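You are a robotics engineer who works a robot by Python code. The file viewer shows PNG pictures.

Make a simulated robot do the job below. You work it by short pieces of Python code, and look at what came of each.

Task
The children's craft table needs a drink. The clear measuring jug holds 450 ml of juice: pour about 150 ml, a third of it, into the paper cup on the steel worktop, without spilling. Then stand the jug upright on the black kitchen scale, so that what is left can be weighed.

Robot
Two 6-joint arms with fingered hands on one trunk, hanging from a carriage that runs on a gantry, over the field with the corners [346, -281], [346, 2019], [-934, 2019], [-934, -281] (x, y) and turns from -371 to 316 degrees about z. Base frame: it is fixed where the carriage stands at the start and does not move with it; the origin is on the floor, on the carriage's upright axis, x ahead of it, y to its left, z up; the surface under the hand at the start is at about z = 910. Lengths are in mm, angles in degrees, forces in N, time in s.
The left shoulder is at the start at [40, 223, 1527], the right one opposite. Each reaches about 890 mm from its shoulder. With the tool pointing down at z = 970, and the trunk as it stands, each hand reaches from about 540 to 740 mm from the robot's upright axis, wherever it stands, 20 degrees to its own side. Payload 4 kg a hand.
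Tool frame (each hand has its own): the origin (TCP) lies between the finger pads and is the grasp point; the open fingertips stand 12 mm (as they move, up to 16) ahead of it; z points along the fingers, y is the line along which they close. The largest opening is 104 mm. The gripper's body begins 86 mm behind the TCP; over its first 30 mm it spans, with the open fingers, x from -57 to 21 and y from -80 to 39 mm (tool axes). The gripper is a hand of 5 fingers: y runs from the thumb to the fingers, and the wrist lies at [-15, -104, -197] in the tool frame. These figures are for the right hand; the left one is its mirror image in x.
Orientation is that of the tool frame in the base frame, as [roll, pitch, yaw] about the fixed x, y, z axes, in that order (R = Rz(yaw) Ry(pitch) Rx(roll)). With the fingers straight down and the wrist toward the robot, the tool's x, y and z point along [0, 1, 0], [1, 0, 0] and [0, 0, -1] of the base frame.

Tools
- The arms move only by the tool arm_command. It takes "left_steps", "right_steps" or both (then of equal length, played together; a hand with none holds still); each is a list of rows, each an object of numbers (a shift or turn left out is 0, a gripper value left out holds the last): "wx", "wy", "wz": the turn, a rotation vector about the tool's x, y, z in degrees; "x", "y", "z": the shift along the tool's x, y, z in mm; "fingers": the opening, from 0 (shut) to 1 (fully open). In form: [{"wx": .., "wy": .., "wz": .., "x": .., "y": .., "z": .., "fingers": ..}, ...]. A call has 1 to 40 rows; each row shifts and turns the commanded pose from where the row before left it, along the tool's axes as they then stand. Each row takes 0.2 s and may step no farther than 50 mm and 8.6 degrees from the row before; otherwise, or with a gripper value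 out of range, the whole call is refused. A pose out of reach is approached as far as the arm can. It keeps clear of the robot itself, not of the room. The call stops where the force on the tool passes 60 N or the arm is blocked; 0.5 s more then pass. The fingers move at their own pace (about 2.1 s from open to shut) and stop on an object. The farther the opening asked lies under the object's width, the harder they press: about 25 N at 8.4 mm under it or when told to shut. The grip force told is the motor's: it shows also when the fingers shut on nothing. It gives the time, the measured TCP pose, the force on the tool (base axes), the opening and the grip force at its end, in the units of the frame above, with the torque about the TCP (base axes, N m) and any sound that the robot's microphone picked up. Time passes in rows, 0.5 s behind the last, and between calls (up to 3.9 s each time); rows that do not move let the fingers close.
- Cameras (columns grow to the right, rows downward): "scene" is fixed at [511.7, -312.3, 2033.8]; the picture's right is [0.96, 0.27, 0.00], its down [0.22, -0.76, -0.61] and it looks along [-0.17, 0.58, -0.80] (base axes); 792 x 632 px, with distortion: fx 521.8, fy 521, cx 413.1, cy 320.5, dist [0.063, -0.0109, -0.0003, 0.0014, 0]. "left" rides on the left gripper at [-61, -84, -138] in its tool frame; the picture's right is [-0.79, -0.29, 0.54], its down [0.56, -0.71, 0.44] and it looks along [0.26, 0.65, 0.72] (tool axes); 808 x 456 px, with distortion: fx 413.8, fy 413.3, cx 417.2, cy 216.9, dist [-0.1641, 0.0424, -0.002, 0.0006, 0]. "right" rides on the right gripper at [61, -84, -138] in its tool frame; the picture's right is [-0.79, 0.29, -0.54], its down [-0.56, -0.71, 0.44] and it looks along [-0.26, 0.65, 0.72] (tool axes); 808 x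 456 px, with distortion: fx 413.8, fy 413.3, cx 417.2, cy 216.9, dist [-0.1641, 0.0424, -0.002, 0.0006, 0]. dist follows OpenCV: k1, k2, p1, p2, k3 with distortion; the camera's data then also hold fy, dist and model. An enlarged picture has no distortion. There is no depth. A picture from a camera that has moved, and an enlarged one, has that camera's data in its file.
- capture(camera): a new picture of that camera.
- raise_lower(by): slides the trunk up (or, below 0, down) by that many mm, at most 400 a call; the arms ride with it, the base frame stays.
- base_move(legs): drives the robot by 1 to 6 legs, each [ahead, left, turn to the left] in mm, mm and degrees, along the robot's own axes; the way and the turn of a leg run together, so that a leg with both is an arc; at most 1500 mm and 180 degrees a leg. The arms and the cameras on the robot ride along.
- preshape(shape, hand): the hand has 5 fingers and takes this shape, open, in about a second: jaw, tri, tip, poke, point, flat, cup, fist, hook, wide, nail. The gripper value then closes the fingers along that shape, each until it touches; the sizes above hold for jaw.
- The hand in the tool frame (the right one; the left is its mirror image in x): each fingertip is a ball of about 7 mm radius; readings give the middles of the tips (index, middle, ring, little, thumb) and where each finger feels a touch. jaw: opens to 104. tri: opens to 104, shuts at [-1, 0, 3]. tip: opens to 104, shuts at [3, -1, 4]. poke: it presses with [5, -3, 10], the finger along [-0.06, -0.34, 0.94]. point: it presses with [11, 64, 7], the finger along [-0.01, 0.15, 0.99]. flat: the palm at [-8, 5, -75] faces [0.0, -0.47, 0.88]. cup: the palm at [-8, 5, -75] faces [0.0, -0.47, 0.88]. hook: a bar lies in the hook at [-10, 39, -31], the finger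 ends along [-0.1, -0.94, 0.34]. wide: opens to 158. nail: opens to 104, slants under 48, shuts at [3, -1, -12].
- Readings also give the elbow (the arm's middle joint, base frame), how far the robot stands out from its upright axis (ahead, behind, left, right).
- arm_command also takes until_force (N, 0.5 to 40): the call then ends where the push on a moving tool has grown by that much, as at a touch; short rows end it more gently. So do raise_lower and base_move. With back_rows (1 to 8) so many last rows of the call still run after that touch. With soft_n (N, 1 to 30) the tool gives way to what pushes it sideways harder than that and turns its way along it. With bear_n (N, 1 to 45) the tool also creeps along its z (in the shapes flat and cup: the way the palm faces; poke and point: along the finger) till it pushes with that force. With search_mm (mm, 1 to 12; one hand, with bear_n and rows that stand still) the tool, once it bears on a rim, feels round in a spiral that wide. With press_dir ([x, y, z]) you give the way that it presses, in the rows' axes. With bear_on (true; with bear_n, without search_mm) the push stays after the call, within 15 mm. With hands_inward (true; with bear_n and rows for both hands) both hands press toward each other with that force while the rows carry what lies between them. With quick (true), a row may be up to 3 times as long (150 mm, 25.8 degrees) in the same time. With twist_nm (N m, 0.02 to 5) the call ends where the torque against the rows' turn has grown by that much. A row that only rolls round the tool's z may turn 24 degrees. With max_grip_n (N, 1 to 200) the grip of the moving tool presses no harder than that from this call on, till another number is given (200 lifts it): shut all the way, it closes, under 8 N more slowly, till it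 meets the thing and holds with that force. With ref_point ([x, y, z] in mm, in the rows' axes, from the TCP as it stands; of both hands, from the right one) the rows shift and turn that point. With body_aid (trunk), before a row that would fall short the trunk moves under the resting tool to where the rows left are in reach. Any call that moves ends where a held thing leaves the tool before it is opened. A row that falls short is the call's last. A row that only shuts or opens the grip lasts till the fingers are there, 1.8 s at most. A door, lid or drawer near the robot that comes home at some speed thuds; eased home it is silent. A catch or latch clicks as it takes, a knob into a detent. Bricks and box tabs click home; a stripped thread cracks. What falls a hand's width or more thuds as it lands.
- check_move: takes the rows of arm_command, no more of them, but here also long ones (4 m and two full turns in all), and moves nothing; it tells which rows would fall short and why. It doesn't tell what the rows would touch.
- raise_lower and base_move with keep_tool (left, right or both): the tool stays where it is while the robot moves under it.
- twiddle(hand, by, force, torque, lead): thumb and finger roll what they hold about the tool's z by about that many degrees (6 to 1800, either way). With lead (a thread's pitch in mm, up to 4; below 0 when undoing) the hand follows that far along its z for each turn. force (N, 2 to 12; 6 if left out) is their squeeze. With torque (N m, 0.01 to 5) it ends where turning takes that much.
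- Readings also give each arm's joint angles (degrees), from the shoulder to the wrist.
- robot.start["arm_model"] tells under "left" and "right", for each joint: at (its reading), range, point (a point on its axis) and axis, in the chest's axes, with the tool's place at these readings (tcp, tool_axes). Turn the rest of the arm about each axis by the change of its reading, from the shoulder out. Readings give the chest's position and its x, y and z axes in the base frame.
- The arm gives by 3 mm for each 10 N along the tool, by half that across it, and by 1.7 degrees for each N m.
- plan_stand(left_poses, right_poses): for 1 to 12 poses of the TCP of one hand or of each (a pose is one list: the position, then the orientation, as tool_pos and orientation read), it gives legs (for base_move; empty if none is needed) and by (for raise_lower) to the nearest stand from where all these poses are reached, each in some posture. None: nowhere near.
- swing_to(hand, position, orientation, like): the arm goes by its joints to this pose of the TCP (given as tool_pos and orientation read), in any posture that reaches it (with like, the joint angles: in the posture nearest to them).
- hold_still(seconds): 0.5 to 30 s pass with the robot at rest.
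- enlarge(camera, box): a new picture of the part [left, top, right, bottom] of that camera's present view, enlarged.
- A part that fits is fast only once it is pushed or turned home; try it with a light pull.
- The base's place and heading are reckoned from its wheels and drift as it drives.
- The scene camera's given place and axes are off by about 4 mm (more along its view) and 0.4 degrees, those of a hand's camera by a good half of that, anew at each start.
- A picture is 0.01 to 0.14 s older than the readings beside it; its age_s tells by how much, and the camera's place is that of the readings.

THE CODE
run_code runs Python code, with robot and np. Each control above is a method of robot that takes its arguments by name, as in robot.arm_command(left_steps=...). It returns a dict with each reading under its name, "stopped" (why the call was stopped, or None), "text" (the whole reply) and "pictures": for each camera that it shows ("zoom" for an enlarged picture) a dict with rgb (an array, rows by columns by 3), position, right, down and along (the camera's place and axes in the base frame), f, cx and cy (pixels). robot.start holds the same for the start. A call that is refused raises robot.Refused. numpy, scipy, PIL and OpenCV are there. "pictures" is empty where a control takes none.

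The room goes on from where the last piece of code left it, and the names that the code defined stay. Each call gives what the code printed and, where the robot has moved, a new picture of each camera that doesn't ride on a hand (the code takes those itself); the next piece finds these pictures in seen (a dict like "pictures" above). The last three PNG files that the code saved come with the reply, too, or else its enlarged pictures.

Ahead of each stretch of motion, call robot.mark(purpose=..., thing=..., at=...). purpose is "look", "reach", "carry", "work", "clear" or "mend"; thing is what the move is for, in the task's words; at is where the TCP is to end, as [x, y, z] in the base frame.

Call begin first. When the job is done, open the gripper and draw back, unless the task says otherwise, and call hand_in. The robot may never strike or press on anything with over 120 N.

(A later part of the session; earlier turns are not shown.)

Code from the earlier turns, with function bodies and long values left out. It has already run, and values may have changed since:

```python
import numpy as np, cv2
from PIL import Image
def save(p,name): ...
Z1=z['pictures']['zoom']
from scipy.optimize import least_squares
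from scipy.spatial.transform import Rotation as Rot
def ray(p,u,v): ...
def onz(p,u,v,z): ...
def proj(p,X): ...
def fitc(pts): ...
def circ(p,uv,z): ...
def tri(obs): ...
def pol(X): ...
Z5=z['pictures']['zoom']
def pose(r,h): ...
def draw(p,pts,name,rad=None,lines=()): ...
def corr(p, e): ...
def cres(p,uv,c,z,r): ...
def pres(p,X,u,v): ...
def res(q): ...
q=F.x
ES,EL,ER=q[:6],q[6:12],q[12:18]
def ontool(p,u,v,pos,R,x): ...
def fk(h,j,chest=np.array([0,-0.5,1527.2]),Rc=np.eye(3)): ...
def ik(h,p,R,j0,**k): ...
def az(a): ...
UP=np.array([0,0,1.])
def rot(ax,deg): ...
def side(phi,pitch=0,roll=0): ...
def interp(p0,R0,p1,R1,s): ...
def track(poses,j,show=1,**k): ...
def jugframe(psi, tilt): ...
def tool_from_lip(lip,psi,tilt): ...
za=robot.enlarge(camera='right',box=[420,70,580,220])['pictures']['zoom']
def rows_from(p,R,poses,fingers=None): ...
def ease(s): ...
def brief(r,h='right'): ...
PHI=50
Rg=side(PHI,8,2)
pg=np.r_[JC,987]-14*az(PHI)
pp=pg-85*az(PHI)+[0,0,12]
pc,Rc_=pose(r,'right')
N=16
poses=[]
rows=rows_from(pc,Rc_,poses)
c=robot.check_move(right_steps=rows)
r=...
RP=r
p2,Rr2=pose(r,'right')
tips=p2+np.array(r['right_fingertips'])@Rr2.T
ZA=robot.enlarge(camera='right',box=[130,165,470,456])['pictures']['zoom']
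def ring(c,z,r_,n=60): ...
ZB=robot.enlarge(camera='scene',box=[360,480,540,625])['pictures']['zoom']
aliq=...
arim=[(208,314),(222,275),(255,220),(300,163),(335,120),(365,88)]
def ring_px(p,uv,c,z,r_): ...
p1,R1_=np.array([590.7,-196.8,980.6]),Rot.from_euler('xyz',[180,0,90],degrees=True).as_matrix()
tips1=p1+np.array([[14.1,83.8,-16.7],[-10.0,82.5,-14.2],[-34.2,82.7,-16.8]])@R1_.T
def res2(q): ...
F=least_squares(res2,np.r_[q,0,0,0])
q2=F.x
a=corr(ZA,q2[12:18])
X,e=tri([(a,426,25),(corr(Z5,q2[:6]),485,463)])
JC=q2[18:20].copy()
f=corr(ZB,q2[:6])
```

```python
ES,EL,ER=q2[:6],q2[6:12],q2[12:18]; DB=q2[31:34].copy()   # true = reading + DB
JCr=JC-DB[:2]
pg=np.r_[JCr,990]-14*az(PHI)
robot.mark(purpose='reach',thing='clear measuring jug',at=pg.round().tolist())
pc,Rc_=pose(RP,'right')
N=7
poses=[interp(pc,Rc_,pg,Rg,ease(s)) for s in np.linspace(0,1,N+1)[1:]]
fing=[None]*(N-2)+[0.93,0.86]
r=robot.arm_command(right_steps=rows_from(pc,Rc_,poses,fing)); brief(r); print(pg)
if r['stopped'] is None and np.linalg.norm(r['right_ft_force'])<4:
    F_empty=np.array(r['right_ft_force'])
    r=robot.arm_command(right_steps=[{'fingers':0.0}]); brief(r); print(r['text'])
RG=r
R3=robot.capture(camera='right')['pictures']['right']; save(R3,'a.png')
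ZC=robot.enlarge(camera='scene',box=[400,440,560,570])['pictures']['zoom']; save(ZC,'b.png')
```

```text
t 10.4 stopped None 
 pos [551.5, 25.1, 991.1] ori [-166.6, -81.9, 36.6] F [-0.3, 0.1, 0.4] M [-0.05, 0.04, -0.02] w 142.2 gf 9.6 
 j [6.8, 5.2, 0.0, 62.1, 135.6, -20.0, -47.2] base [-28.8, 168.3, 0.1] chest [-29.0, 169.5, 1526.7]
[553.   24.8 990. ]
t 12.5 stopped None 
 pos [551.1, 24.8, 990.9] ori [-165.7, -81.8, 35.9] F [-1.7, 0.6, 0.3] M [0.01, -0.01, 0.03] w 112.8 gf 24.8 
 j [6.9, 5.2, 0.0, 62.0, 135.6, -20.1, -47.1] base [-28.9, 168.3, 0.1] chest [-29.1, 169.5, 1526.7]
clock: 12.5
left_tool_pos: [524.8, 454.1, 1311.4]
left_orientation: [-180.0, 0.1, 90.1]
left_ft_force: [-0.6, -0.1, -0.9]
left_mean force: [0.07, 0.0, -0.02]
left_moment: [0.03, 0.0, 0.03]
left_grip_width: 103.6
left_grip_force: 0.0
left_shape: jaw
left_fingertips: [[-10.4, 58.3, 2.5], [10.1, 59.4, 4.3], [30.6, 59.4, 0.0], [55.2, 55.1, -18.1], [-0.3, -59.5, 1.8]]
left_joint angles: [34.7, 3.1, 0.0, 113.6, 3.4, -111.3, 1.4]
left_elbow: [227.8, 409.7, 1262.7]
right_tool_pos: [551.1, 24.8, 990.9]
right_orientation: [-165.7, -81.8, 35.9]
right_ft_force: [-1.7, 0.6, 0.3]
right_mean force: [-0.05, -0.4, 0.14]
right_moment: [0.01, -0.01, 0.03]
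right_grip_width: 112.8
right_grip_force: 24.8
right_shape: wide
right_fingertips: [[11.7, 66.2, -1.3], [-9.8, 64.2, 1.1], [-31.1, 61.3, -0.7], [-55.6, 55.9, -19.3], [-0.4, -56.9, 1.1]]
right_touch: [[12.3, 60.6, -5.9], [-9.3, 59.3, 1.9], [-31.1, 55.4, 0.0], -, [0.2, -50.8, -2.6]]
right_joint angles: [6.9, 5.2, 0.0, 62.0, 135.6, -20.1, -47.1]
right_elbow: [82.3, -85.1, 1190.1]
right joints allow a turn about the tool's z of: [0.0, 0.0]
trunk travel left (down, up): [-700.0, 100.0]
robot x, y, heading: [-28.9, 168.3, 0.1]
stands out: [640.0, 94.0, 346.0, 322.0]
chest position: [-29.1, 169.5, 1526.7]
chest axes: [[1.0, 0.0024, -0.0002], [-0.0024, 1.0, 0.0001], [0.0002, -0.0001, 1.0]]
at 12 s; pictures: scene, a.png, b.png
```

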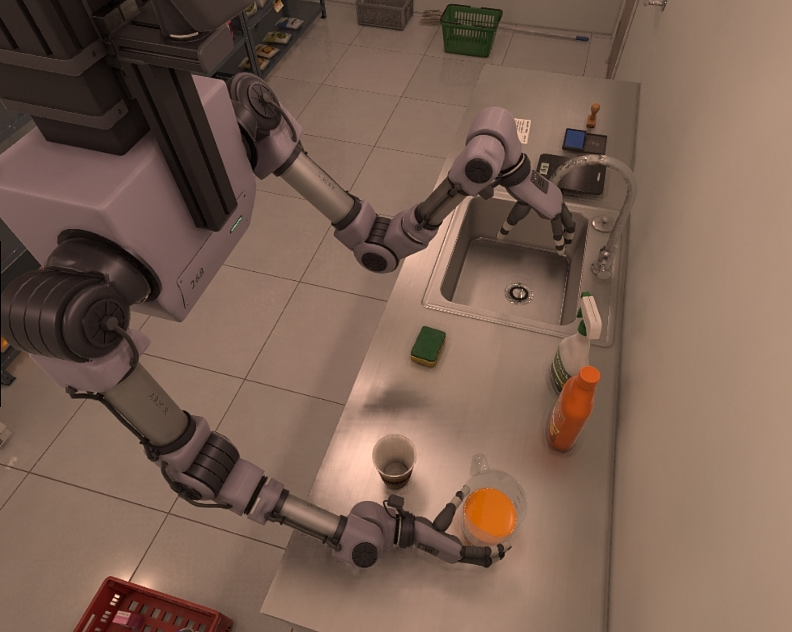

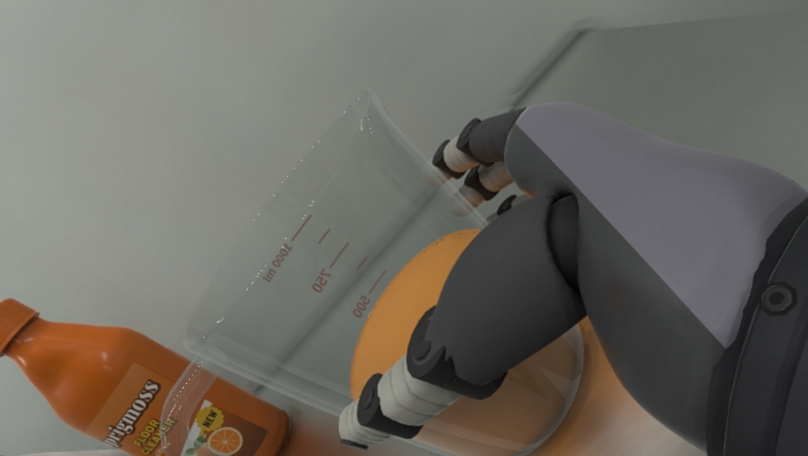

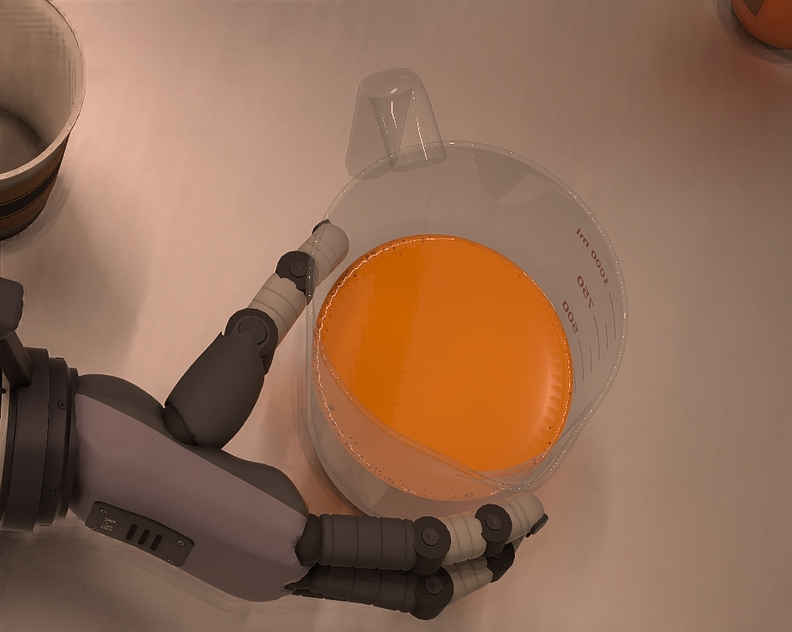

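```python
robot.mark(purpose='carry',thing='clear measuring jug',at=[270,125,1125])
pc,Rc_=pose(RG,'right')
Za0=robot.enlarge(camera='right',box=[150,70,480,456])['pictures']['zoom']
poses=[(pc+UP*h,Rc_) for h in (2,7,14,21,26,28)]
rows=rows_from(pc,Rc_,poses)+[{}]*8
r=robot.arm_command(right_steps=rows); brief(r); print(r['right_mean force'],r['right_fingertips'],r['right_touch'])
RL=r
Za1=robot.enlarge(camera='right',box=[150,70,480,456])['pictures']['zoom']; save(Za0,'a.png'); save(Za1,'b.png')
ZC=robot.enlarge(camera='scene',box=[400,440,560,570])['pictures']['zoom']; save(ZC,'c.png')
```

```text
t 15.4 stopped None 
 pos [551.5, 26.0, 1017.3] ori [-166.4, -81.7, 36.5] F [0.4, 0.7, -6.0] M [-0.12, 0.05, -0.04] w 112.4 gf 24.9 
 j [3.3, 2.9, 0.0, 75.0, 109.0, -13.9, -21.6] base [-28.8, 168.3, 0.1] chest [-29.2, 169.5, 1526.7]
[0.27, -0.18, -6.19] [[11.7, 66.2, -1.3], [-9.8, 64.2, 1.1], [-31.1, 61.3, -0.7], [-55.6, 55.9, -19.3], [-1.6, -55.9, 2.4]] [[12.0, 61.2, -5.1], [-8.5, 58.8, 2.0], [-31.6, 56.4, 0.5], None, [0.9, -51.2, -2.1]]
at 15 s; pictures: scene, a.png, b.png, c.png
```

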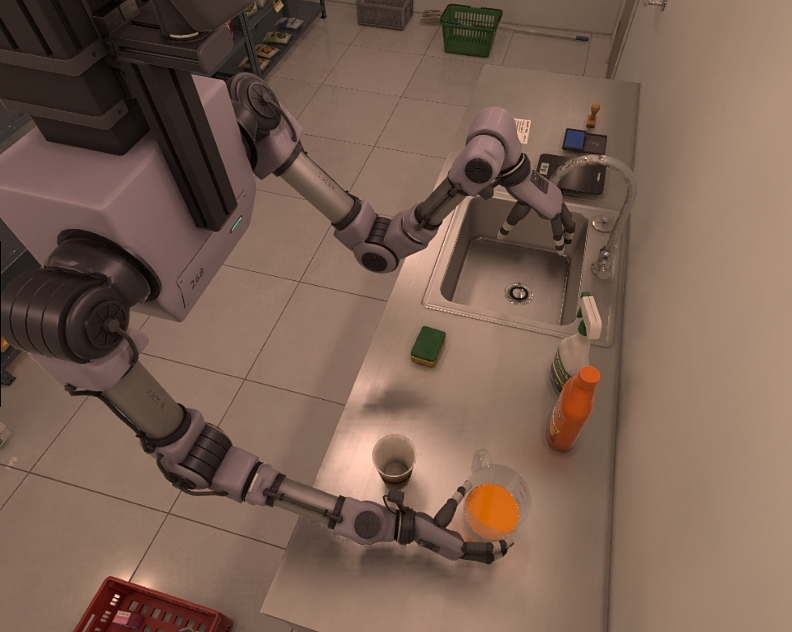

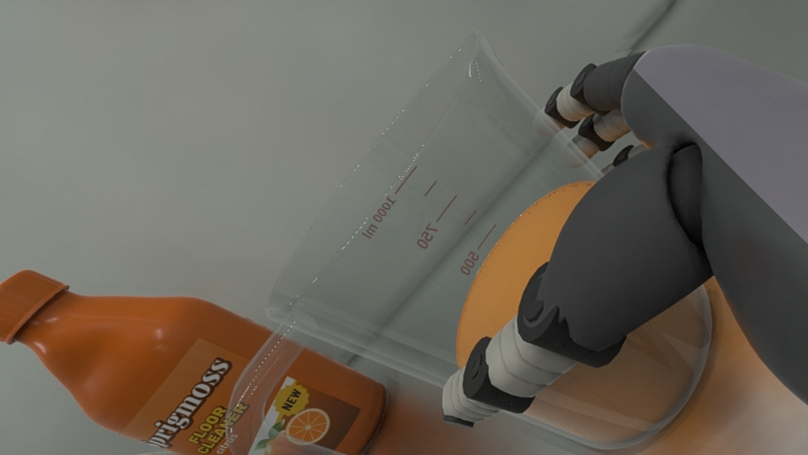

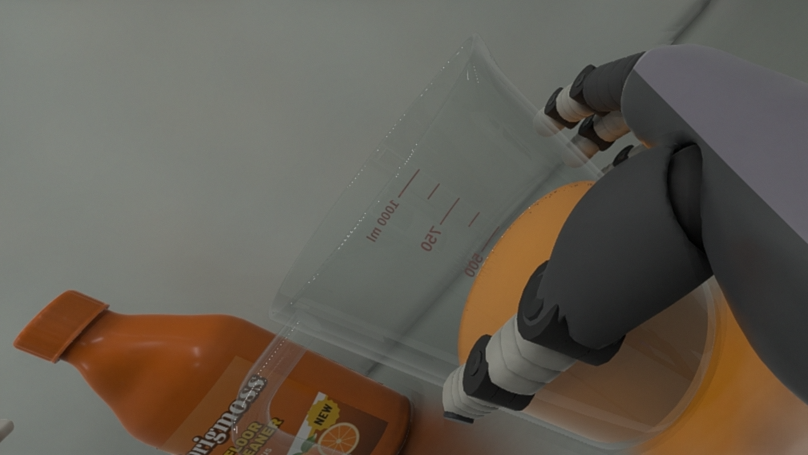

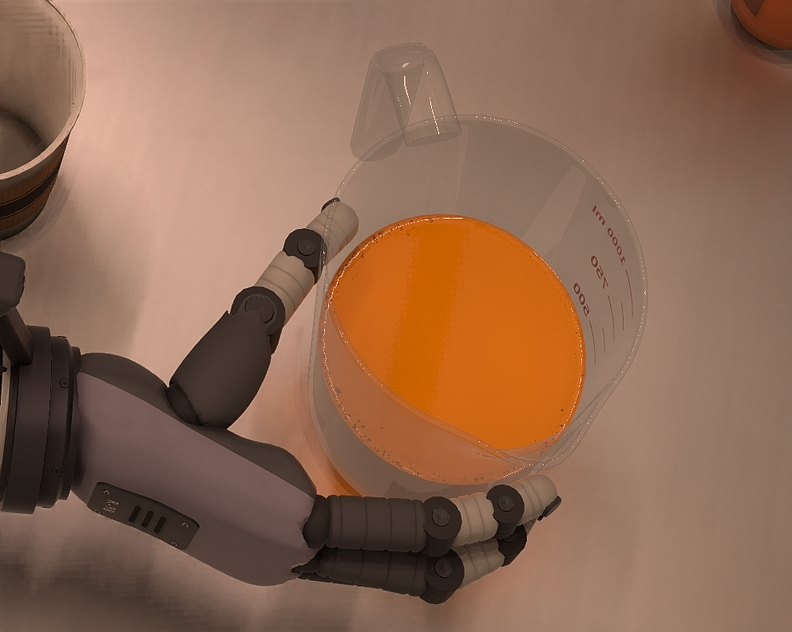

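```python
rr_=robot.enlarge(camera='right',box=[150,70,480,456]); Za2=rr_['pictures']['zoom']; print(rr_.get('clock'),rr_['text'][:200])
def red(p):
    im=p['rgb'].astype(np.float32); return cv2.GaussianBlur(im[...,0]-im[...,1],(0,0),1)
def shift(p,q_,box):
    l,t,r_,b=box; A=red(p)[t:b,l:r_]; B=red(q_)[t:b,l:r_]
    return cv2.phaseCorrelate(A,B,cv2.createHanningWindow(A.shape[::-1],cv2.CV_32F))
print(shift(Za0,Za1,(350,150,465,265)),shift(Za1,Za2,(350,150,465,265)))
mA=[(378,144),(356,174),(400,158),(388,175),(422,173),(400,202),(444,188),(432,204),(466,202),(445,229)]
mS=[(572,320),(579,371),(568,353),(571,383),(556,345),(562,393),(551,378),(554,405),(539,369),(545,417)]
a=corr(ZA,ER); a['position']=a['position']+DB; s=corr(Z1,ES)
MK=[]
for i in range(10):
    best=min(((tri([(a,*mA[i]),(s,*mS[k])])) for k in (i,i^1)),key=lambda t:t[1][0]); MK.append(best[0]); print(best[0],best[1],pol(best[0]))
def crop(p,box,k,name):
    l,t,r_,b=box; im=cv2.resize(p['rgb'][t:b,l:r_],None,fx=k,fy=k,interpolation=cv2.INTER_CUBIC).astype(float)
    lo,hi=np.percentile(im,0.5),np.percentile(im,99.5); Image.fromarray(np.clip((im-lo)/(hi-lo)*255,0,255).astype(np.uint8)).save(name)
crop(ZA,(330,10,570,210),4,'a.png'); crop(Za2,(360,20,600,260),4,'b.png')
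```

```text
None 1.05 times; it has an f, cx and cy of its own
((3.492715104294895, 2.996701810615292), 0.9439374593893687) ((-0.06962517652493005, 0.09510676872914559), 1.1129947428570854)
[ 621.4   40.6 1029.9] [0.0, 0.0] (np.float64(59.2), np.float64(7.0), np.float64(1029.9))
[ 616.3   57.7 1029.5] [0.2, 0.2] (np.float64(58.9), np.float64(24.3), np.float64(1029.5))
[ 620.7   40.3 1017.1] [0.1, 0.1] (np.float64(58.4), np.float64(6.7), np.float64(1017.1))
[ 618.1   50.4 1016.7] [0.2, 0.2] (np.float64(58.0), np.float64(17.0), np.float64(1016.7))
[ 619.6   40.4 1003.7] [0.0, 0.0] (np.float64(57.4), np.float64(7.0), np.float64(1003.7))
[ 614.7   57.1 1003.7] [0.3, 0.3] (np.float64(57.2), np.float64(24.5), np.float64(1003.7))
[618.9  40.4 989.7] [0.2, 0.2] (np.float64(56.7), np.float64(7.1), np.float64(989.7))
[616.2  49.8 989.8] [0.3, 0.3] (np.float64(56.0), np.float64(17.0), np.float64(989.8))
[617.8  40.  975.8] [0.2, 0.2] (np.float64(55.6), np.float64(6.7), np.float64(975.8))
[612.8  56.3 976.5] [0.2, 0.2] (np.float64(55.1), np.float64(24.5), np.float64(976.5))
at 15 s; pictures: a.png, b.png
```

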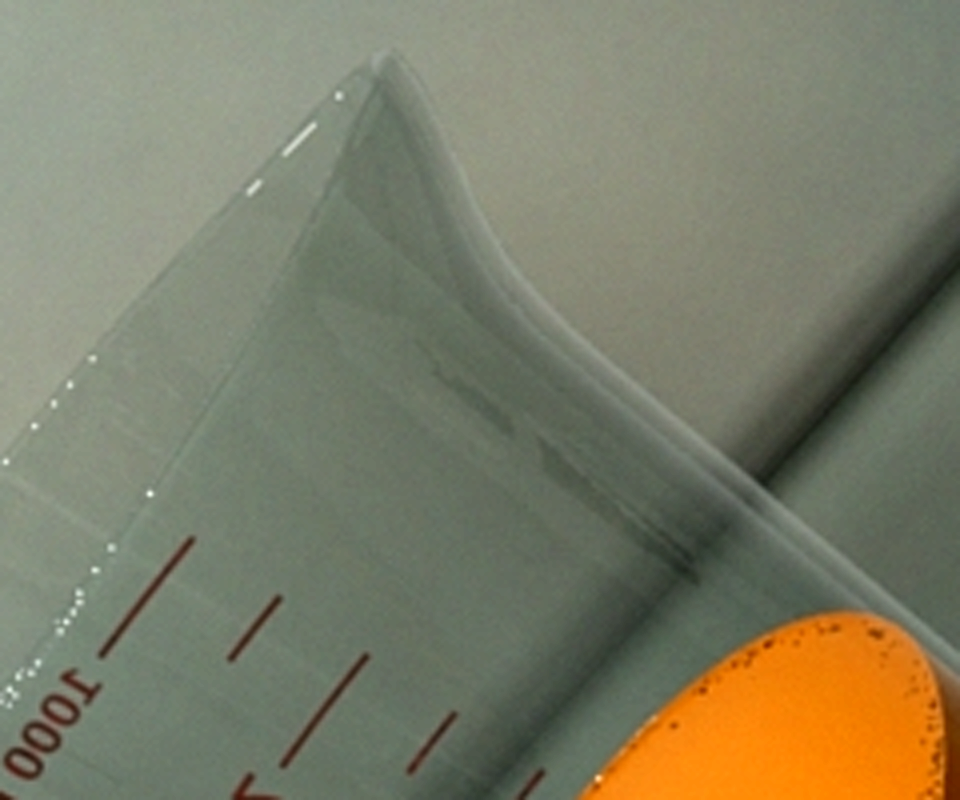

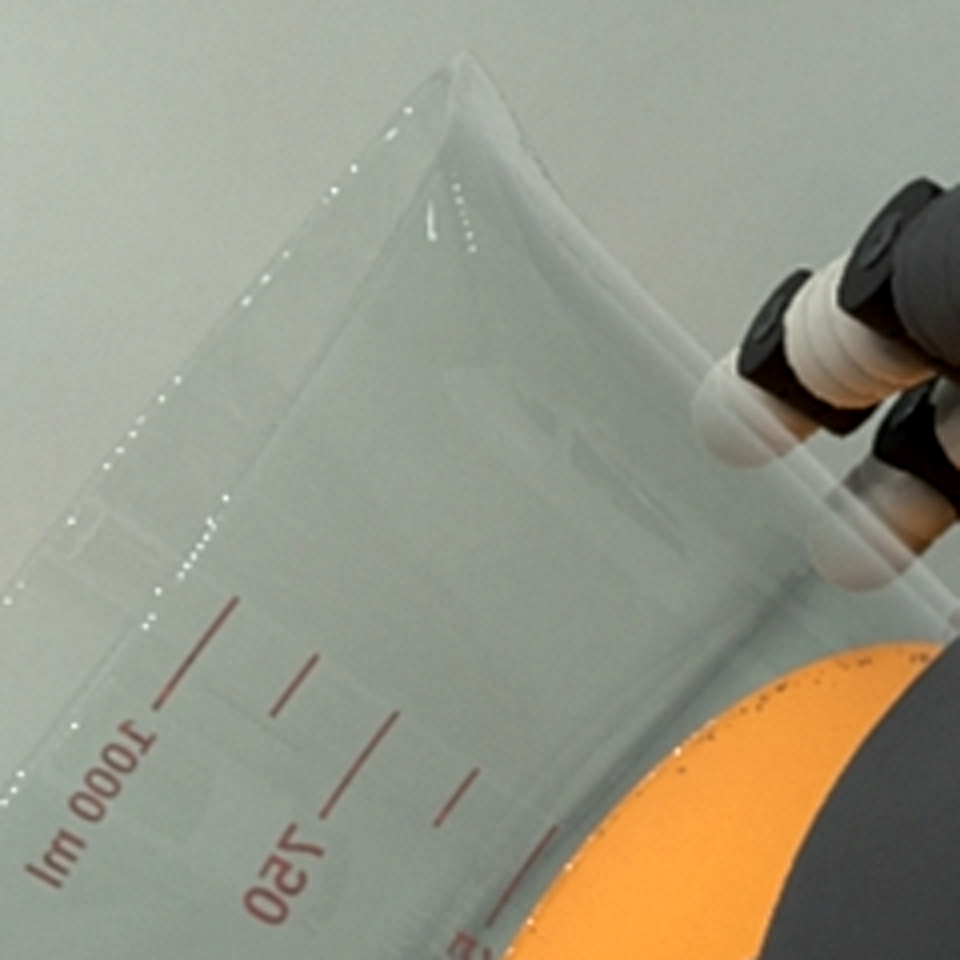

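```python
# jug frame: origin on the axis at the floor (z=915 at the start), x toward the spout
SP=-61.5
MJ=jugframe(SP,0); OJ=np.r_[JC,915.]
MKj=(np.array(MK)-OJ)@MJ
LIPj=np.array([70.5,0,137.])
hh=np.arange(0.25,138.5,0.5); rin=48.9+0.065*hh
def vol(n,d):   # ml below the plane n.X=d (jug frame)
    nh=np.hypot(n[0],n[1])+1e-9; x0=np.clip((d-n[2]*hh)/nh/rin,-1,1)
    return float((rin**2*(np.pi-np.arccos(x0)+x0*np.sqrt(1-x0**2))).sum()*0.5/1000)
def cap(t,lip=LIPj):
    n=np.array([-np.sin(np.radians(t)),0,np.cos(np.radians(t))]); return vol(n,n@lip)
for t in range(44,74,2): print(t,round(cap(t)),round(cap(t,np.array([57.9,0,138.5]))))
def marks_px(p,guess):
    # refine the ends of the red lines near the guessed pixels
    im=p['rgb'].astype(float); g=im[...,0]-im[...,1]; out=[]
    for i in range(0,len(guess),2):
        a,b=np.array(guess[i],float),np.array(guess[i+1],float); out+= [a,b]
    return np.array(out)
def fit_jug(obs,x0):
    def f(x):
        M=Rot.from_rotvec(x[3:]).as_matrix(); o=[]
        for kind,p,dat in obs:
            if kind=='pts':
                for Xj,(u,v) in dat: o+=list(pres(p,x[:3]+M@Xj,u,v)*2)
            else:
                (h,r_),uv=dat; Q=proj(p,x[:3]+ring([0,0],h,r_,721)@M.T); d=(x[:3]-p['position'])@p['along']
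                for u,v in uv:
                    i=np.argmin(np.hypot(*(Q[:-1]-[u,v]).T)); t=Q[(i+1)%720]-Q[(i-1)%720]; t/=np.linalg.norm(t)
                    o.append((t[0]*(v-Q[i,1])-t[1]*(u-Q[i,0]))*d/p['f'])
        return np.array(o)
    F=least_squares(f,x0,x_scale=[1,1,1,.01,.01,.01]); return F.x[:3],Rot.from_rotvec(F.x[3:]).as_matrix(),np.abs(F.fun).max()
def handcam(z): a=corr(z,ER); a['position']=a['position']+DB; return a
m2=[(360+u/4-.375,20+v/4-.375) for u,v in [(237,598),(155,708),(318,655),(273,716),(398,712),(322,818),(477,770),(435,826),(557,826),(488,922)]]
lip2=(360+462/4,20+54/4)
obs=[('pts',handcam(Za2),list(zip(MKj,m2))+[(LIPj,lip2)]),
     ('ring',corr(ZC,ES),((138.5,59.46),[(470,115),(410,126),(360,163),(328,220),(540,130),(600,175),(638,240),(647,300),(630,370)])),
     ('pts',corr(ZC,ES),[(LIPj,(541,469))])]
o,M,e=fit_jug(obs,np.r_[OJ+[0,0,27],Rot.from_matrix(MJ).as_rotvec()]); print(o,M.round(3).tolist(),e)
pL,RL_=pose(RL,'right')
J_o=RL_.T@(o-DB-pL); J_R=RL_.T@M; print('jug in tool',J_o,J_R.round(3).tolist(),'lip',J_o+J_R@LIPj,'tilt',np.degrees(np.arccos(M[2,2])))
```

```text
44 581 706
46 539 671
48 495 634
50 448 594
52 400 552
54 354 506
56 310 461
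58 268 416
60 228 373
62 191 331
64 157 290
66 126 252
68 97 216
70 71 181
72 49 149
[560.6  34.5 939.4] [[0.464, 0.885, 0.039], [-0.886, 0.464, 0.016], [-0.004, -0.042, 0.999]] 1.6706357791289943
jug in tool [-73.1   2.2  24. ] [[-0.026, 0.101, 0.995], [0.925, 0.38, -0.014], [-0.379, 0.919, -0.103]] lip [ 61.4  65.4 -16.9] tilt 2.4189464834638312
at 15 s; pictures: none, as the robot has not moved
```

```python
def seg(a,b,ra,rb,n=6): return [(*(np.array(a)+(np.array(b)-np.array(a))*s),ra+(rb-ra)*s) for s in np.linspace(0,1,n)]
HAND=[]
for ch in ([(11.7,66,-1),(12,63,-18),(12,55,-44),(11,30,-83)],[(-10,64,1),(-10,71,-17),(-10,67,-48),(-10,30,-83)],[(-31,61,-1),(-31,67,-18),(-30,61,-47),(-29,29,-84)],[(-56,56,-19),(-53,55,-36),(-50,48,-56),(-47,24,-86)],[(-1,-56,2),(0,-50,-18),(0,-42,-50),(0,-27,-92)]):
    for i,(ra,rb) in enumerate(((8,9),(9,10.5),(10.5,12))): HAND+=seg(ch[i],ch[i+1],ra,rb)
for x in (5,-18,-41): HAND+=seg((x,22,-88),(x,-55,-135),19,24)
HAND+=seg((-15,-65,-145),(-15,-104,-197),43,55)+[(61,-84,-138,28)]
HAND=np.array(HAND)
JUG=np.vstack([ring([0,0],h,51+0.065*h,24) for h in np.linspace(-3,115,12)]+[ring([0,0],-3,25,12),[[0,0,-3],[63,0,126],[71.5,0,136]],ring([0,0],138,60,24)])
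CUPZ=1026.; CCr=q2[26:28]-DB[:2]
def cupdist(X):
    rr=np.hypot(*(X[:,:2]-CCr).T); R_=np.interp(X[:,2],[912,CUPZ],[33,45.5])
    return np.hypot(np.maximum(rr-R_,0),np.maximum(X[:,2]-CUPZ,0))
def clear(p,R):
    H=p+HAND[:,:3]@R.T; Jg=p+(J_o+JUG@J_R.T)@R.T
    return (cupdist(H)-HAND[:,3]).min(),cupdist(Jg).min()
def tool_for(lip,psi,tilt):
    M=jugframe(psi,tilt); R=M@J_R.T; return lip-R@(J_o+J_R@LIPj),R
PSI=-40
for t in (0,10,20,30,40,46,50,56,64):
    print(t,[(h,tuple(np.round(clear(*tool_for(np.r_[CCr,CUPZ+h]-13*az(PSI),PSI,t))).astype(int).tolist())) for h in (30,40,50,70,100,130,165)])
from scipy.interpolate import CubicSpline,PchipInterpolator
lipnow=pL+RL_@(J_o+J_R@LIPj); Mnow=RL_@J_R; psinow=np.degrees(np.arctan2(Mnow[1,0],Mnow[0,0])); print(lipnow,psinow)
lipP=np.r_[CCr,CUPZ]-13*az(PSI)
# knots: time, lip x,y,z, psi, tilt
K=np.array([[0,*lipnow,psinow,0],[1.0,*(lipnow+[-6,2,50]),psinow+1,0],[2.0,*(lipnow+[-45,16,103]),psinow+5,0],[3.0,*(lipnow*[.42,.42,0]+lipP*[.58,.58,0]+[0,0,1194]),-48,1],
            [4.0,*(lipP+8*az(PSI)+[0,0,158]),-41,8],[5.0,*(lipP+[0,0,104]),PSI,24],[6.0,*(lipP+[0,0,62]),PSI,38],[6.6,*(lipP+[0,0,55]),PSI,42]])
sp=CubicSpline(K[:,0],K[:,1:],bc_type='clamped')
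Rfix=RL_@tool_for(lipnow,psinow,0)[1].T
poses=[]
for t in np.arange(0.2,6.61,0.2):
    v=sp(t); p,R=tool_for(v[:3],v[3],v[4]); k=1-ease(min(t/2,1))
    Rk=Rot.from_rotvec(Rot.from_matrix(Rfix).as_rotvec()*k).as_matrix()
    poses.append((v[:3]+Rk@(p-v[:3]),Rk@R))
rows=rows_from(pL,RL_,poses)
j=np.array(RL['right_joint angles'])
for (p,R),w in zip(poses,rows):
    j,e=ik('right',p,R,j,chest=np.array(RL['chest position'])); print(p,np.round(clear(p,R)),'step %.0f %.1f'%(np.linalg.norm([w['x'],w['y'],w['z']]),np.linalg.norm([w['wx'],w['wy'],w['wz']])),j[[0,1,3,4,5,6]])
ext=[tool_for(lipP+[0,0,45],PSI,t) for t in (50,58,66)]
print(robot.check_move(right_steps=rows_from(pL,RL_,poses+ext))['text'])
```

```text
0 [(30, (-10, 0)), (40, (-11, 0)), (50, (-10, 0)), (70, (-10, 0)), (100, (-10, 0)), (130, (6, 0)), (165, (41, 25))]
10 [(30, (-10, 0)), (40, (-10, 0)), (50, (-10, 0)), (70, (-10, 0)), (100, (-9, 4)), (130, (8, 11)), (165, (43, 33))]
20 [(30, (-10, 0)), (40, (-10, 0)), (50, (-10, 4)), (70, (-10, 9)), (100, (3, 21)), (130, (19, 33)), (165, (51, 53))]
30 [(30, (-10, 1)), (40, (-10, 7)), (50, (-10, 12)), (70, (-6, 22)), (100, (12, 39)), (130, (36, 56)), (165, (65, 76))]
40 [(30, (-8, 8)), (40, (-6, 15)), (50, (-1, 22)), (70, (3, 36)), (100, (26, 56)), (130, (52, 77)), (165, (82, 101))]
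46 [(30, (-5, 12)), (40, (-2, 21)), (50, (4, 28)), (70, (9, 43)), (100, (35, 66)), (130, (60, 89)), (165, (92, 115))]
50 [(30, (-3, 16)), (40, (2, 24)), (50, (7, 32)), (70, (14, 48)), (100, (39, 72)), (130, (66, 96)), (165, (98, 124))]
56 [(30, (0, 20)), (40, (7, 29)), (50, (12, 37)), (70, (21, 55)), (100, (45, 81)), (130, (73, 107)), (165, (106, 137))]
64 [(30, (6, 26)), (40, (13, 35)), (50, (20, 45)), (70, (30, 63)), (100, (54, 91)), (130, (81, 119)), (165, (115, 151))]
[ 598.   -23.6 1078.2] -62.33302595143915
[ 551.4   26.1 1020.3] [ 37. 112.] step 3 0.1 [  3.    2.5  75.9 106.1 -13.8 -19. ]
[ 551.    26.3 1028.1] [ 38. 111.] step 8 0.2 [  2.2   1.7  78.6  98.6 -13.4 -12.1]
[ 550.1   26.7 1039.5] [ 41. 111.] step 11 0.3 [  1.2   0.5  81.8  89.  -13.2  -3.4]
[ 548.4   27.1 1052.9] [ 45. 110.] step 13 0.4 [  0.2  -0.6  85.2  79.8 -13.6   5.1]
[ 545.8   27.7 1066.8] [ 51. 108.] step 14 0.5 [ -0.9  -1.6  88.4  72.1 -14.4  12.1]
[ 542.    28.4 1080.1] [ 58. 105.] step 14 0.6 [ -2.   -2.3  91.4  66.4 -15.4  17.3]
[ 536.5   29.6 1092.2] [ 65. 100.] step 13 0.7 [ -3.2  -2.9  94.3  62.4 -16.6  21.2]
[ 528.8   31.5 1102.9] [71. 93.] step 13 0.8 [ -4.6  -3.3  97.3  59.6 -18.1  23.8]
[ 518.4   34.5 1112.1] [76. 83.] step 14 1.0 [ -6.3  -3.6 100.4  57.9 -19.7  25.3]
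[ 504.7   39.  1119.3] [79. 69.] step 16 1.3 [ -8.4  -3.9 103.6  57.3 -21.5  25.9]
[ 487.4   45.1 1124.6] [80. 53.] step 19 1.6 [-10.9  -4.2 106.9  57.7 -23.6  25.4]
[ 467.2   52.7 1128.2] [80. 37.] step 22 1.8 [-13.7  -4.4 110.2  59.1 -25.6  24. ]
[ 444.6   61.3 1130.5] [78. 27.] step 24 2.0 [-16.9  -4.7 113.3  61.1 -27.7  22. ]
[ 420.2   70.5 1132.1] [74. 28.] step 26 2.0 [-20.2  -5.1 116.3  63.3 -29.8  19.7]
[ 394.7   79.9 1133.3] [61. 29.] step 27 2.0 [-23.8  -5.5 119.2  65.6 -31.9  17.3]
[ 368.6   89.2 1134.6] [47. 29.] step 28 2.0 [-27.4  -6.1 121.8  67.8 -33.9  15.1]
[ 343.2   98.  1135.5] [44. 29.] step 27 1.9 [-31.   -6.8 124.2  69.9 -35.9  13.1]
[ 319.9  106.1 1135.7] [43. 28.] step 25 2.0 [-34.3  -7.5 126.   71.8 -37.7  11.5]
[ 299.9  113.2 1134.6] [40. 26.] step 21 2.1 [-37.1  -8.1 127.1  73.3 -39.3  10.5]
[ 284.5  119.  1131.9] [35. 22.] step 17 2.4 [-39.2  -8.7 127.6  74.4 -40.6  10.4]
[ 274.8  123.2 1127.2] [28. 20.] step 12 2.8 [-40.3  -9.  127.3  75.  -41.5  11.4]
[ 269.8  126.2 1121.1] [21. 25.] step 8 3.1 [-40.6  -9.2 126.4  75.2 -42.2  13.3]
[ 268.   128.2 1114.2] [15. 29.] step 7 3.3 [-40.3  -9.3 125.2  75.1 -42.6  15.9]
[ 268.3  129.5 1107. ] [11. 30.] step 7 3.4 [-39.8  -9.2 123.8  74.9 -42.9  18.8]
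[ 269.   130.4 1100.1] [10. 30.] step 7 3.4 [-39.2  -9.1 122.5  74.7 -43.1  21.8]
[ 269.   131.2 1094. ] [ 2. 30.] step 6 3.2 [-38.8  -9.  121.3  74.6 -43.4  24.6]
[ 268.3  131.9 1088.8] [ 0. 29.] step 5 3.0 [-38.5  -8.9 120.3  74.5 -43.7  27.2]
[ 267.3  132.5 1084.6] [ 0. 29.] step 4 2.8 [-38.3  -8.8 119.6  74.4 -44.1  29.7]
[ 266.2  133.  1081.4] [-4. 28.] step 3 2.6 [-38.2  -8.7 119.1  74.3 -44.5  32. ]
[ 265.3  133.4 1079.5] [-4. 28.] step 2 2.3 [-38.1  -8.7 118.7  74.  -44.9  34.3]
[ 265.   133.6 1078.7] [-2. 27.] step 1 2.0 [-38.1  -8.7 118.6  73.7 -45.4  36.5]
[ 265.   133.6 1078.7] [-0. 27.] step 0 1.4 [-38.   -8.7 118.6  73.3 -45.7  38.1]
[ 265.1  133.6 1078.8] [ 0. 28.] step 0 0.5 [-38.   -8.7 118.7  73.1 -45.9  38.8]
right hand would fall short: row 23 (row 23: the arm would meet the robot's body; short by 5.0 mm and 2.0 degrees; another posture of the arm reaches the last pose; with body_aid the robot looks for a place from which the rows are in reach)
right fingertips at the last pose, as now bent (base frame): [[314.0, 124.0, 1055.0], [298.0, 138.0, 1048.0], [279.0, 146.0, 1041.0], [252.0, 143.0, 1029.0], [243.0, 127.0, 1155.0]]
at 15 s; pictures: scene
```

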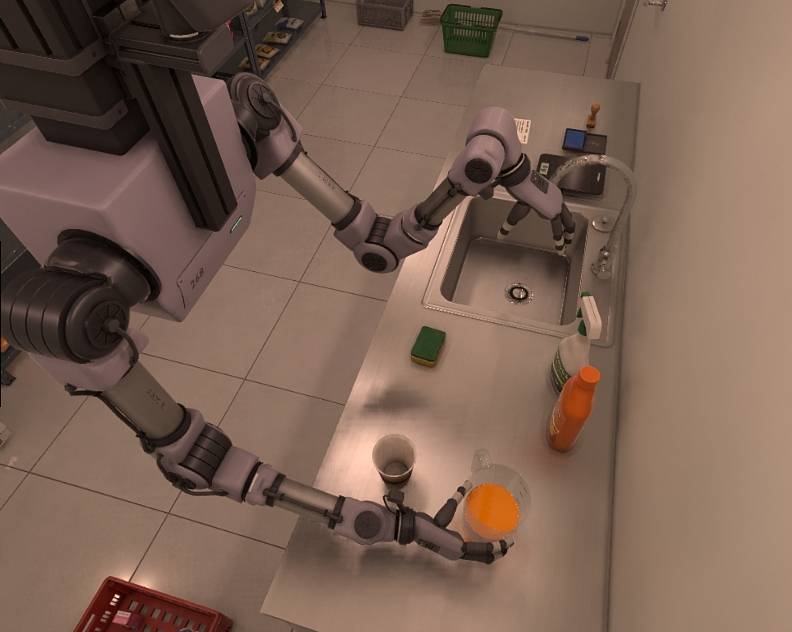

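```python
f=corr(ZC,ES)
for nm,u,v,x in [('i tip',540,492,11.7),('i dip',507,506,19),('i pip',441,517,20),('i mcp',316,520,20),('m pip',441,577,-2),('m dip',514,543,-3)]:
    print(nm,ontool(f,u,v,pL+DB,RL_,x))
for t in (44,48,52,56,62):
    for off in (13,18,23):
        print(t,off,[(h,int(round(clear(*tool_for(np.r_[CCr,CUPZ+h]-off*az(PSI),PSI,t))[0]))) for h in (30,35,40,45,50,55,60,70,80)])
for psi in (-32,-25,-18):
    lp=np.r_[CCr,CUPZ]-20*az(psi)
    ps=[(pL+UP*110,RL_),tool_for(lp+[0,0,168],psi,5)]+[tool_for(lp+[0,0,h],psi,t) for t,h in ((24,115),(40,75),(50,45),(58,40),(68,40))]
    print(psi,robot.check_move(right_steps=rows_from(pL,RL_,ps))['text'].split('\n')[0])
```

```text
i tip [11.7 67.1 -1.4]
i dip [ 19.   65.  -18.6]
i pip [ 20.   55.  -42.6]
i mcp [ 20.   31.3 -82.6]
m pip [ -2.   69.2 -47.2]
m dip [ -3.   74.6 -15.5]
44 13 [(30, -6), (35, -7), (40, -3), (45, 1), (50, 2), (55, 2), (60, 2), (70, 7), (80, 15)]
44 18 [(30, -1), (35, -2), (40, 0), (45, 3), (50, 7), (55, 7), (60, 7), (70, 10), (80, 17)]
44 23 [(30, 4), (35, 3), (40, 4), (45, 7), (50, 10), (55, 11), (60, 11), (70, 14), (80, 20)]
48 13 [(30, -4), (35, -4), (40, 0), (45, 4), (50, 6), (55, 5), (60, 6), (70, 12), (80, 19)]
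48 18 [(30, 1), (35, 1), (40, 3), (45, 7), (50, 11), (55, 10), (60, 11), (70, 15), (80, 22)]
48 23 [(30, 6), (35, 6), (40, 7), (45, 10), (50, 14), (55, 15), (60, 15), (70, 19), (80, 25)]
52 13 [(30, -2), (35, 0), (40, 3), (45, 8), (50, 9), (55, 9), (60, 11), (70, 16), (80, 24)]
52 18 [(30, 3), (35, 4), (40, 6), (45, 10), (50, 14), (55, 14), (60, 15), (70, 20), (80, 26)]
52 23 [(30, 8), (35, 8), (40, 10), (45, 13), (50, 17), (55, 19), (60, 20), (70, 24), (80, 30)]
56 13 [(30, 0), (35, 3), (40, 7), (45, 11), (50, 12), (55, 13), (60, 15), (70, 21), (80, 28)]
56 18 [(30, 5), (35, 7), (40, 10), (45, 13), (50, 17), (55, 18), (60, 19), (70, 24), (80, 31)]
56 23 [(30, 10), (35, 11), (40, 14), (45, 17), (50, 20), (55, 22), (60, 24), (70, 28), (80, 34)]
62 13 [(30, 4), (35, 8), (40, 12), (45, 16), (50, 18), (55, 19), (60, 22), (70, 28), (80, 35)]
62 18 [(30, 9), (35, 11), (40, 15), (45, 18), (50, 22), (55, 24), (60, 26), (70, 31), (80, 38)]
62 23 [(30, 13), (35, 15), (40, 18), (45, 22), (50, 25), (55, 28), (60, 30), (70, 35), (80, 41)]
-32 every row is in reach
-25 every row is in reach
-18 every row is in reach
at 15 s; pictures: scene
```

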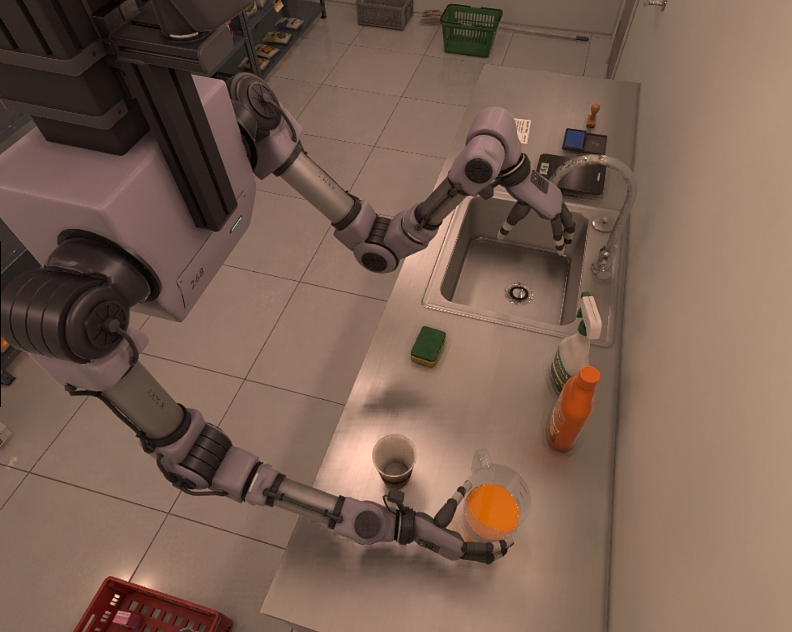

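```python
r=robot.hold_still(seconds=2.5); print(r['clock'],r['right_mean force'],r['right_fingertips'],r['right_grip_force'])
Za3=robot.enlarge(camera='right',box=[150,70,480,456])['pictures']['zoom']
print(shift(Za2,Za3,(350,150,465,265))); crop(Za3,(360,20,600,260),4,'b.png')
```

```text
17.9 [-0.11, -0.04, -6.02] [[11.7, 66.2, -1.3], [-10.3, 63.7, 2.3], [-31.8, 60.2, -1.2], [-55.6, 55.9, -19.3], [0.0, -56.7, 1.2]] 25.2
((0.08287347420181845, 1.3928702186398851), 1.0500914169682396)
at 18 s; pictures: scene, b.png
```

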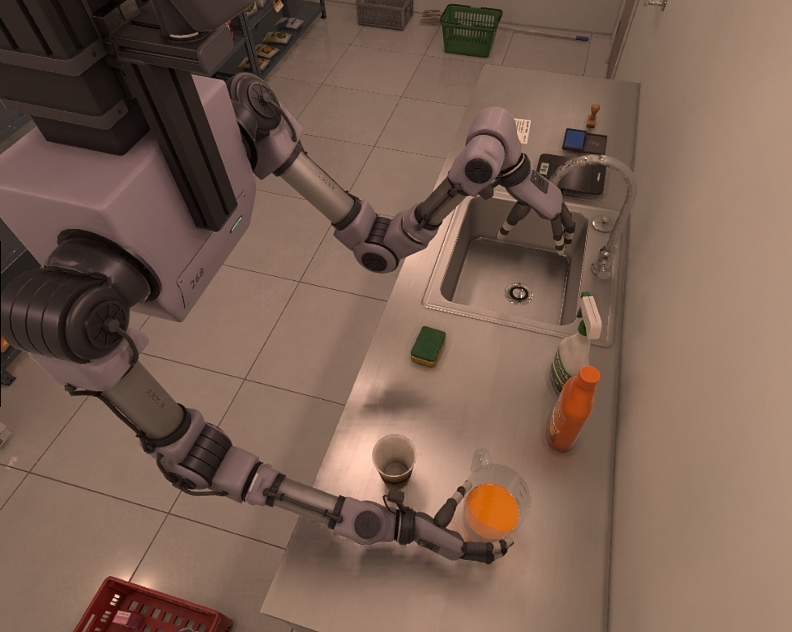

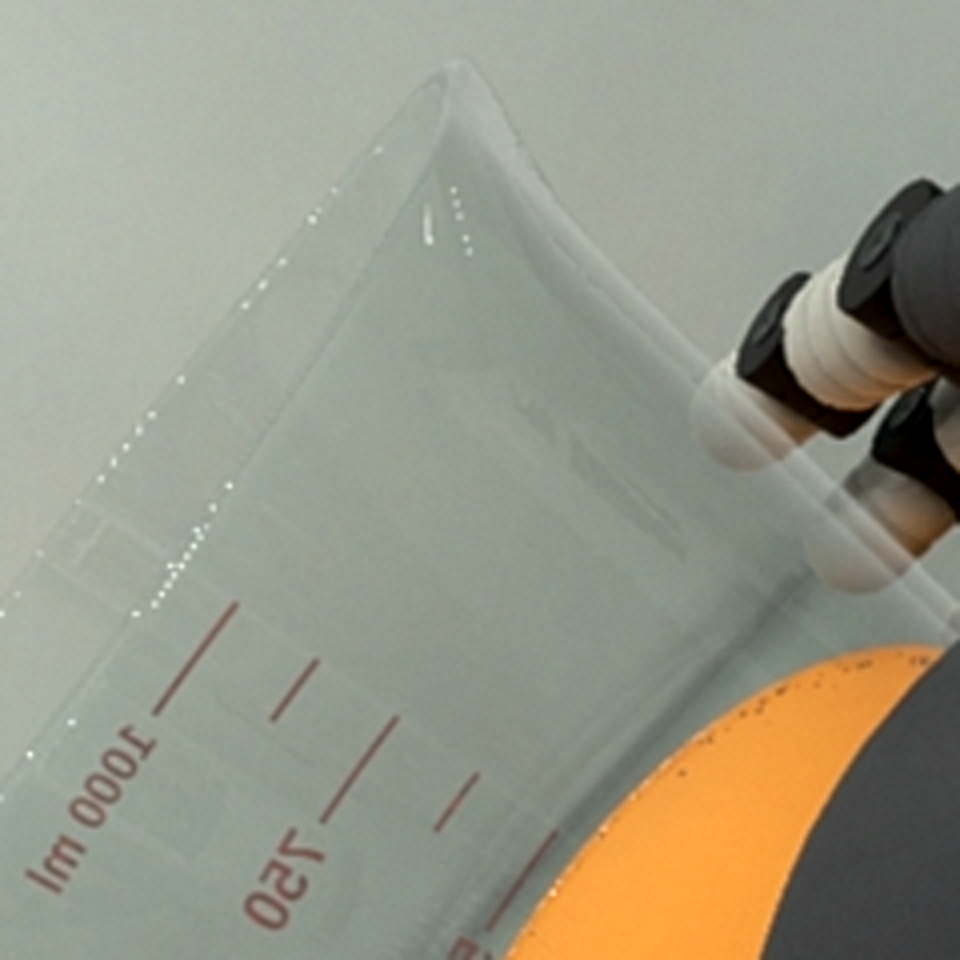

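```python
HAND=[]
for ch in ([(11.7,66,-1),(12,65,-18),(12,55,-43),(11,31,-83)],[(-10,64,1),(-10,73,-16),(-10,69,-47),(-10,30,-83)],[(-31,61,-1),(-31,68,-18),(-30,62,-47),(-29,29,-84)],[(-56,56,-19),(-53,55,-36),(-50,48,-56),(-47,24,-86)],[(-1,-56,2),(0,-50,-18),(0,-42,-50),(0,-27,-92)]):
    for i,(ra,rb) in enumerate(((8,9),(9,10.5),(10.5,12))): HAND+=seg(ch[i],ch[i+1],ra,rb)
for x in (5,-18,-41): HAND+=seg((x,22,-88),(x,-55,-135),19,24)
HAND+=seg((-15,-65,-145),(-15,-104,-197),43,55)+[(61,-84,-138,28)]
HAND=np.array(HAND)
PSI=-25; pL,RL_=pose(r,'right'); lipnow=pL+RL_@(J_o+J_R@LIPj)
lipP=np.r_[CCr,CUPZ]-21*az(PSI)
K=np.array([[0,*lipnow,psinow,0],[1.0,*(lipnow+[-5,2,52]),psinow+2,0],[2.0,*(lipnow+[-42,20,106]),psinow+9,0],[3.0,*(lipnow*[.42,.42,0]+lipP*[.58,.58,0]+[0,0,1198]),-39,1],
            [4.0,*(lipP+16*az(PSI)+[0,0,166]),-28,8],[5.0,*(lipP+[0,0,126]),PSI,23],[6.0,*(lipP+[0,0,93]),PSI,36],[6.6,*(lipP+[0,0,87]),PSI,39]])
sp=CubicSpline(K[:,0],K[:,1:],bc_type='clamped')
Rfix=RL_@tool_for(lipnow,psinow,0)[1].T
poses=[]
for t in np.arange(0.2,6.61,0.2):
    v=sp(t); p,R=tool_for(v[:3],v[3],v[4]); k=1-ease(min(t/2,1))
    Rk=Rot.from_rotvec(Rot.from_matrix(Rfix).as_rotvec()*k).as_matrix()
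    poses.append((v[:3]+Rk@(p-v[:3]),Rk@R))
rows=rows_from(pL,RL_,poses)
cl=np.array([clear(*q_) for q_ in poses]); print(cl.round().T)
c=robot.check_move(right_steps=rows)['text']; print(c.split('\n')[0])
if cl.min()>14 and 'every row is in reach' in c:
    robot.mark(purpose='carry',thing='clear measuring jug',at=poses[-1][0].round().tolist())
    r=robot.arm_command(right_steps=rows); brief(r); print(poses[-1][0],r['right_fingertips'],r['right_touch']); RT=r
    pT,RT_=pose(r,'right'); print('err',pT-poses[-1][0],np.degrees(Rot.from_matrix(RT_@poses[-1][1].T).as_rotvec()))
    H4=robot.capture(camera='right')['pictures']['right']; save(H4,'a.png')
    Za4=robot.enlarge(camera='right',box=[150,70,480,456])['pictures']['zoom']; save(Za4,'b.png')
    ZD=robot.enlarge(camera='scene',box=[290,360,450,500])['pictures']['zoom']; save(ZD,'c.png')
```

```text
[[ 38.  40.  43.  49.  56.  63.  71.  78.  84.  88.  90.  92.  90.  81.
   63.  51.  49.  48.  47.  43.  39.  33.  30.  27.  26.  26.  22.  20.
   20.  20.  19.  18.  18.]
 [112. 111. 111. 110. 108. 105. 101.  94.  83.  69.  51.  35.  30.  32.
   33.  33.  34.  34.  33.  30.  29.  33.  38.  43.  46.  48.  49.  50.
   51.  51.  52.  52.  52.]]
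every row is in reach
t 25.0 stopped None 
 pos [247.4, 111.3, 1107.4] ori [-74.7, -52.3, -16.1] F [0.1, -0.4, -6.1] M [-0.16, -0.08, -0.02] w 105.4 gf 25.0 
 j [-35.5, 4.7, 0.0, 122.9, 79.5, -54.2, 42.1] base [-28.8, 168.3, 0.1] chest [-29.1, 169.4, 1526.7]
[ 247.   112.1 1106.1] [[12.2, 65.6, -1.8], [-10.3, 63.7, 2.3], [-31.6, 60.7, -0.1], [-55.6, 55.9, -19.3], [0.0, -56.5, 1.7]] [[12.1, 61.3, -3.5], [-8.6, 58.4, 2.2], [-30.9, 55.8, -0.3], None, [0.0, -50.8, -1.7]]
err [ 0.4 -0.8  1.3] [ 0.1 -0.2 -0.3]
at 26 s; pictures: scene, a.png, b.png, c.png
```

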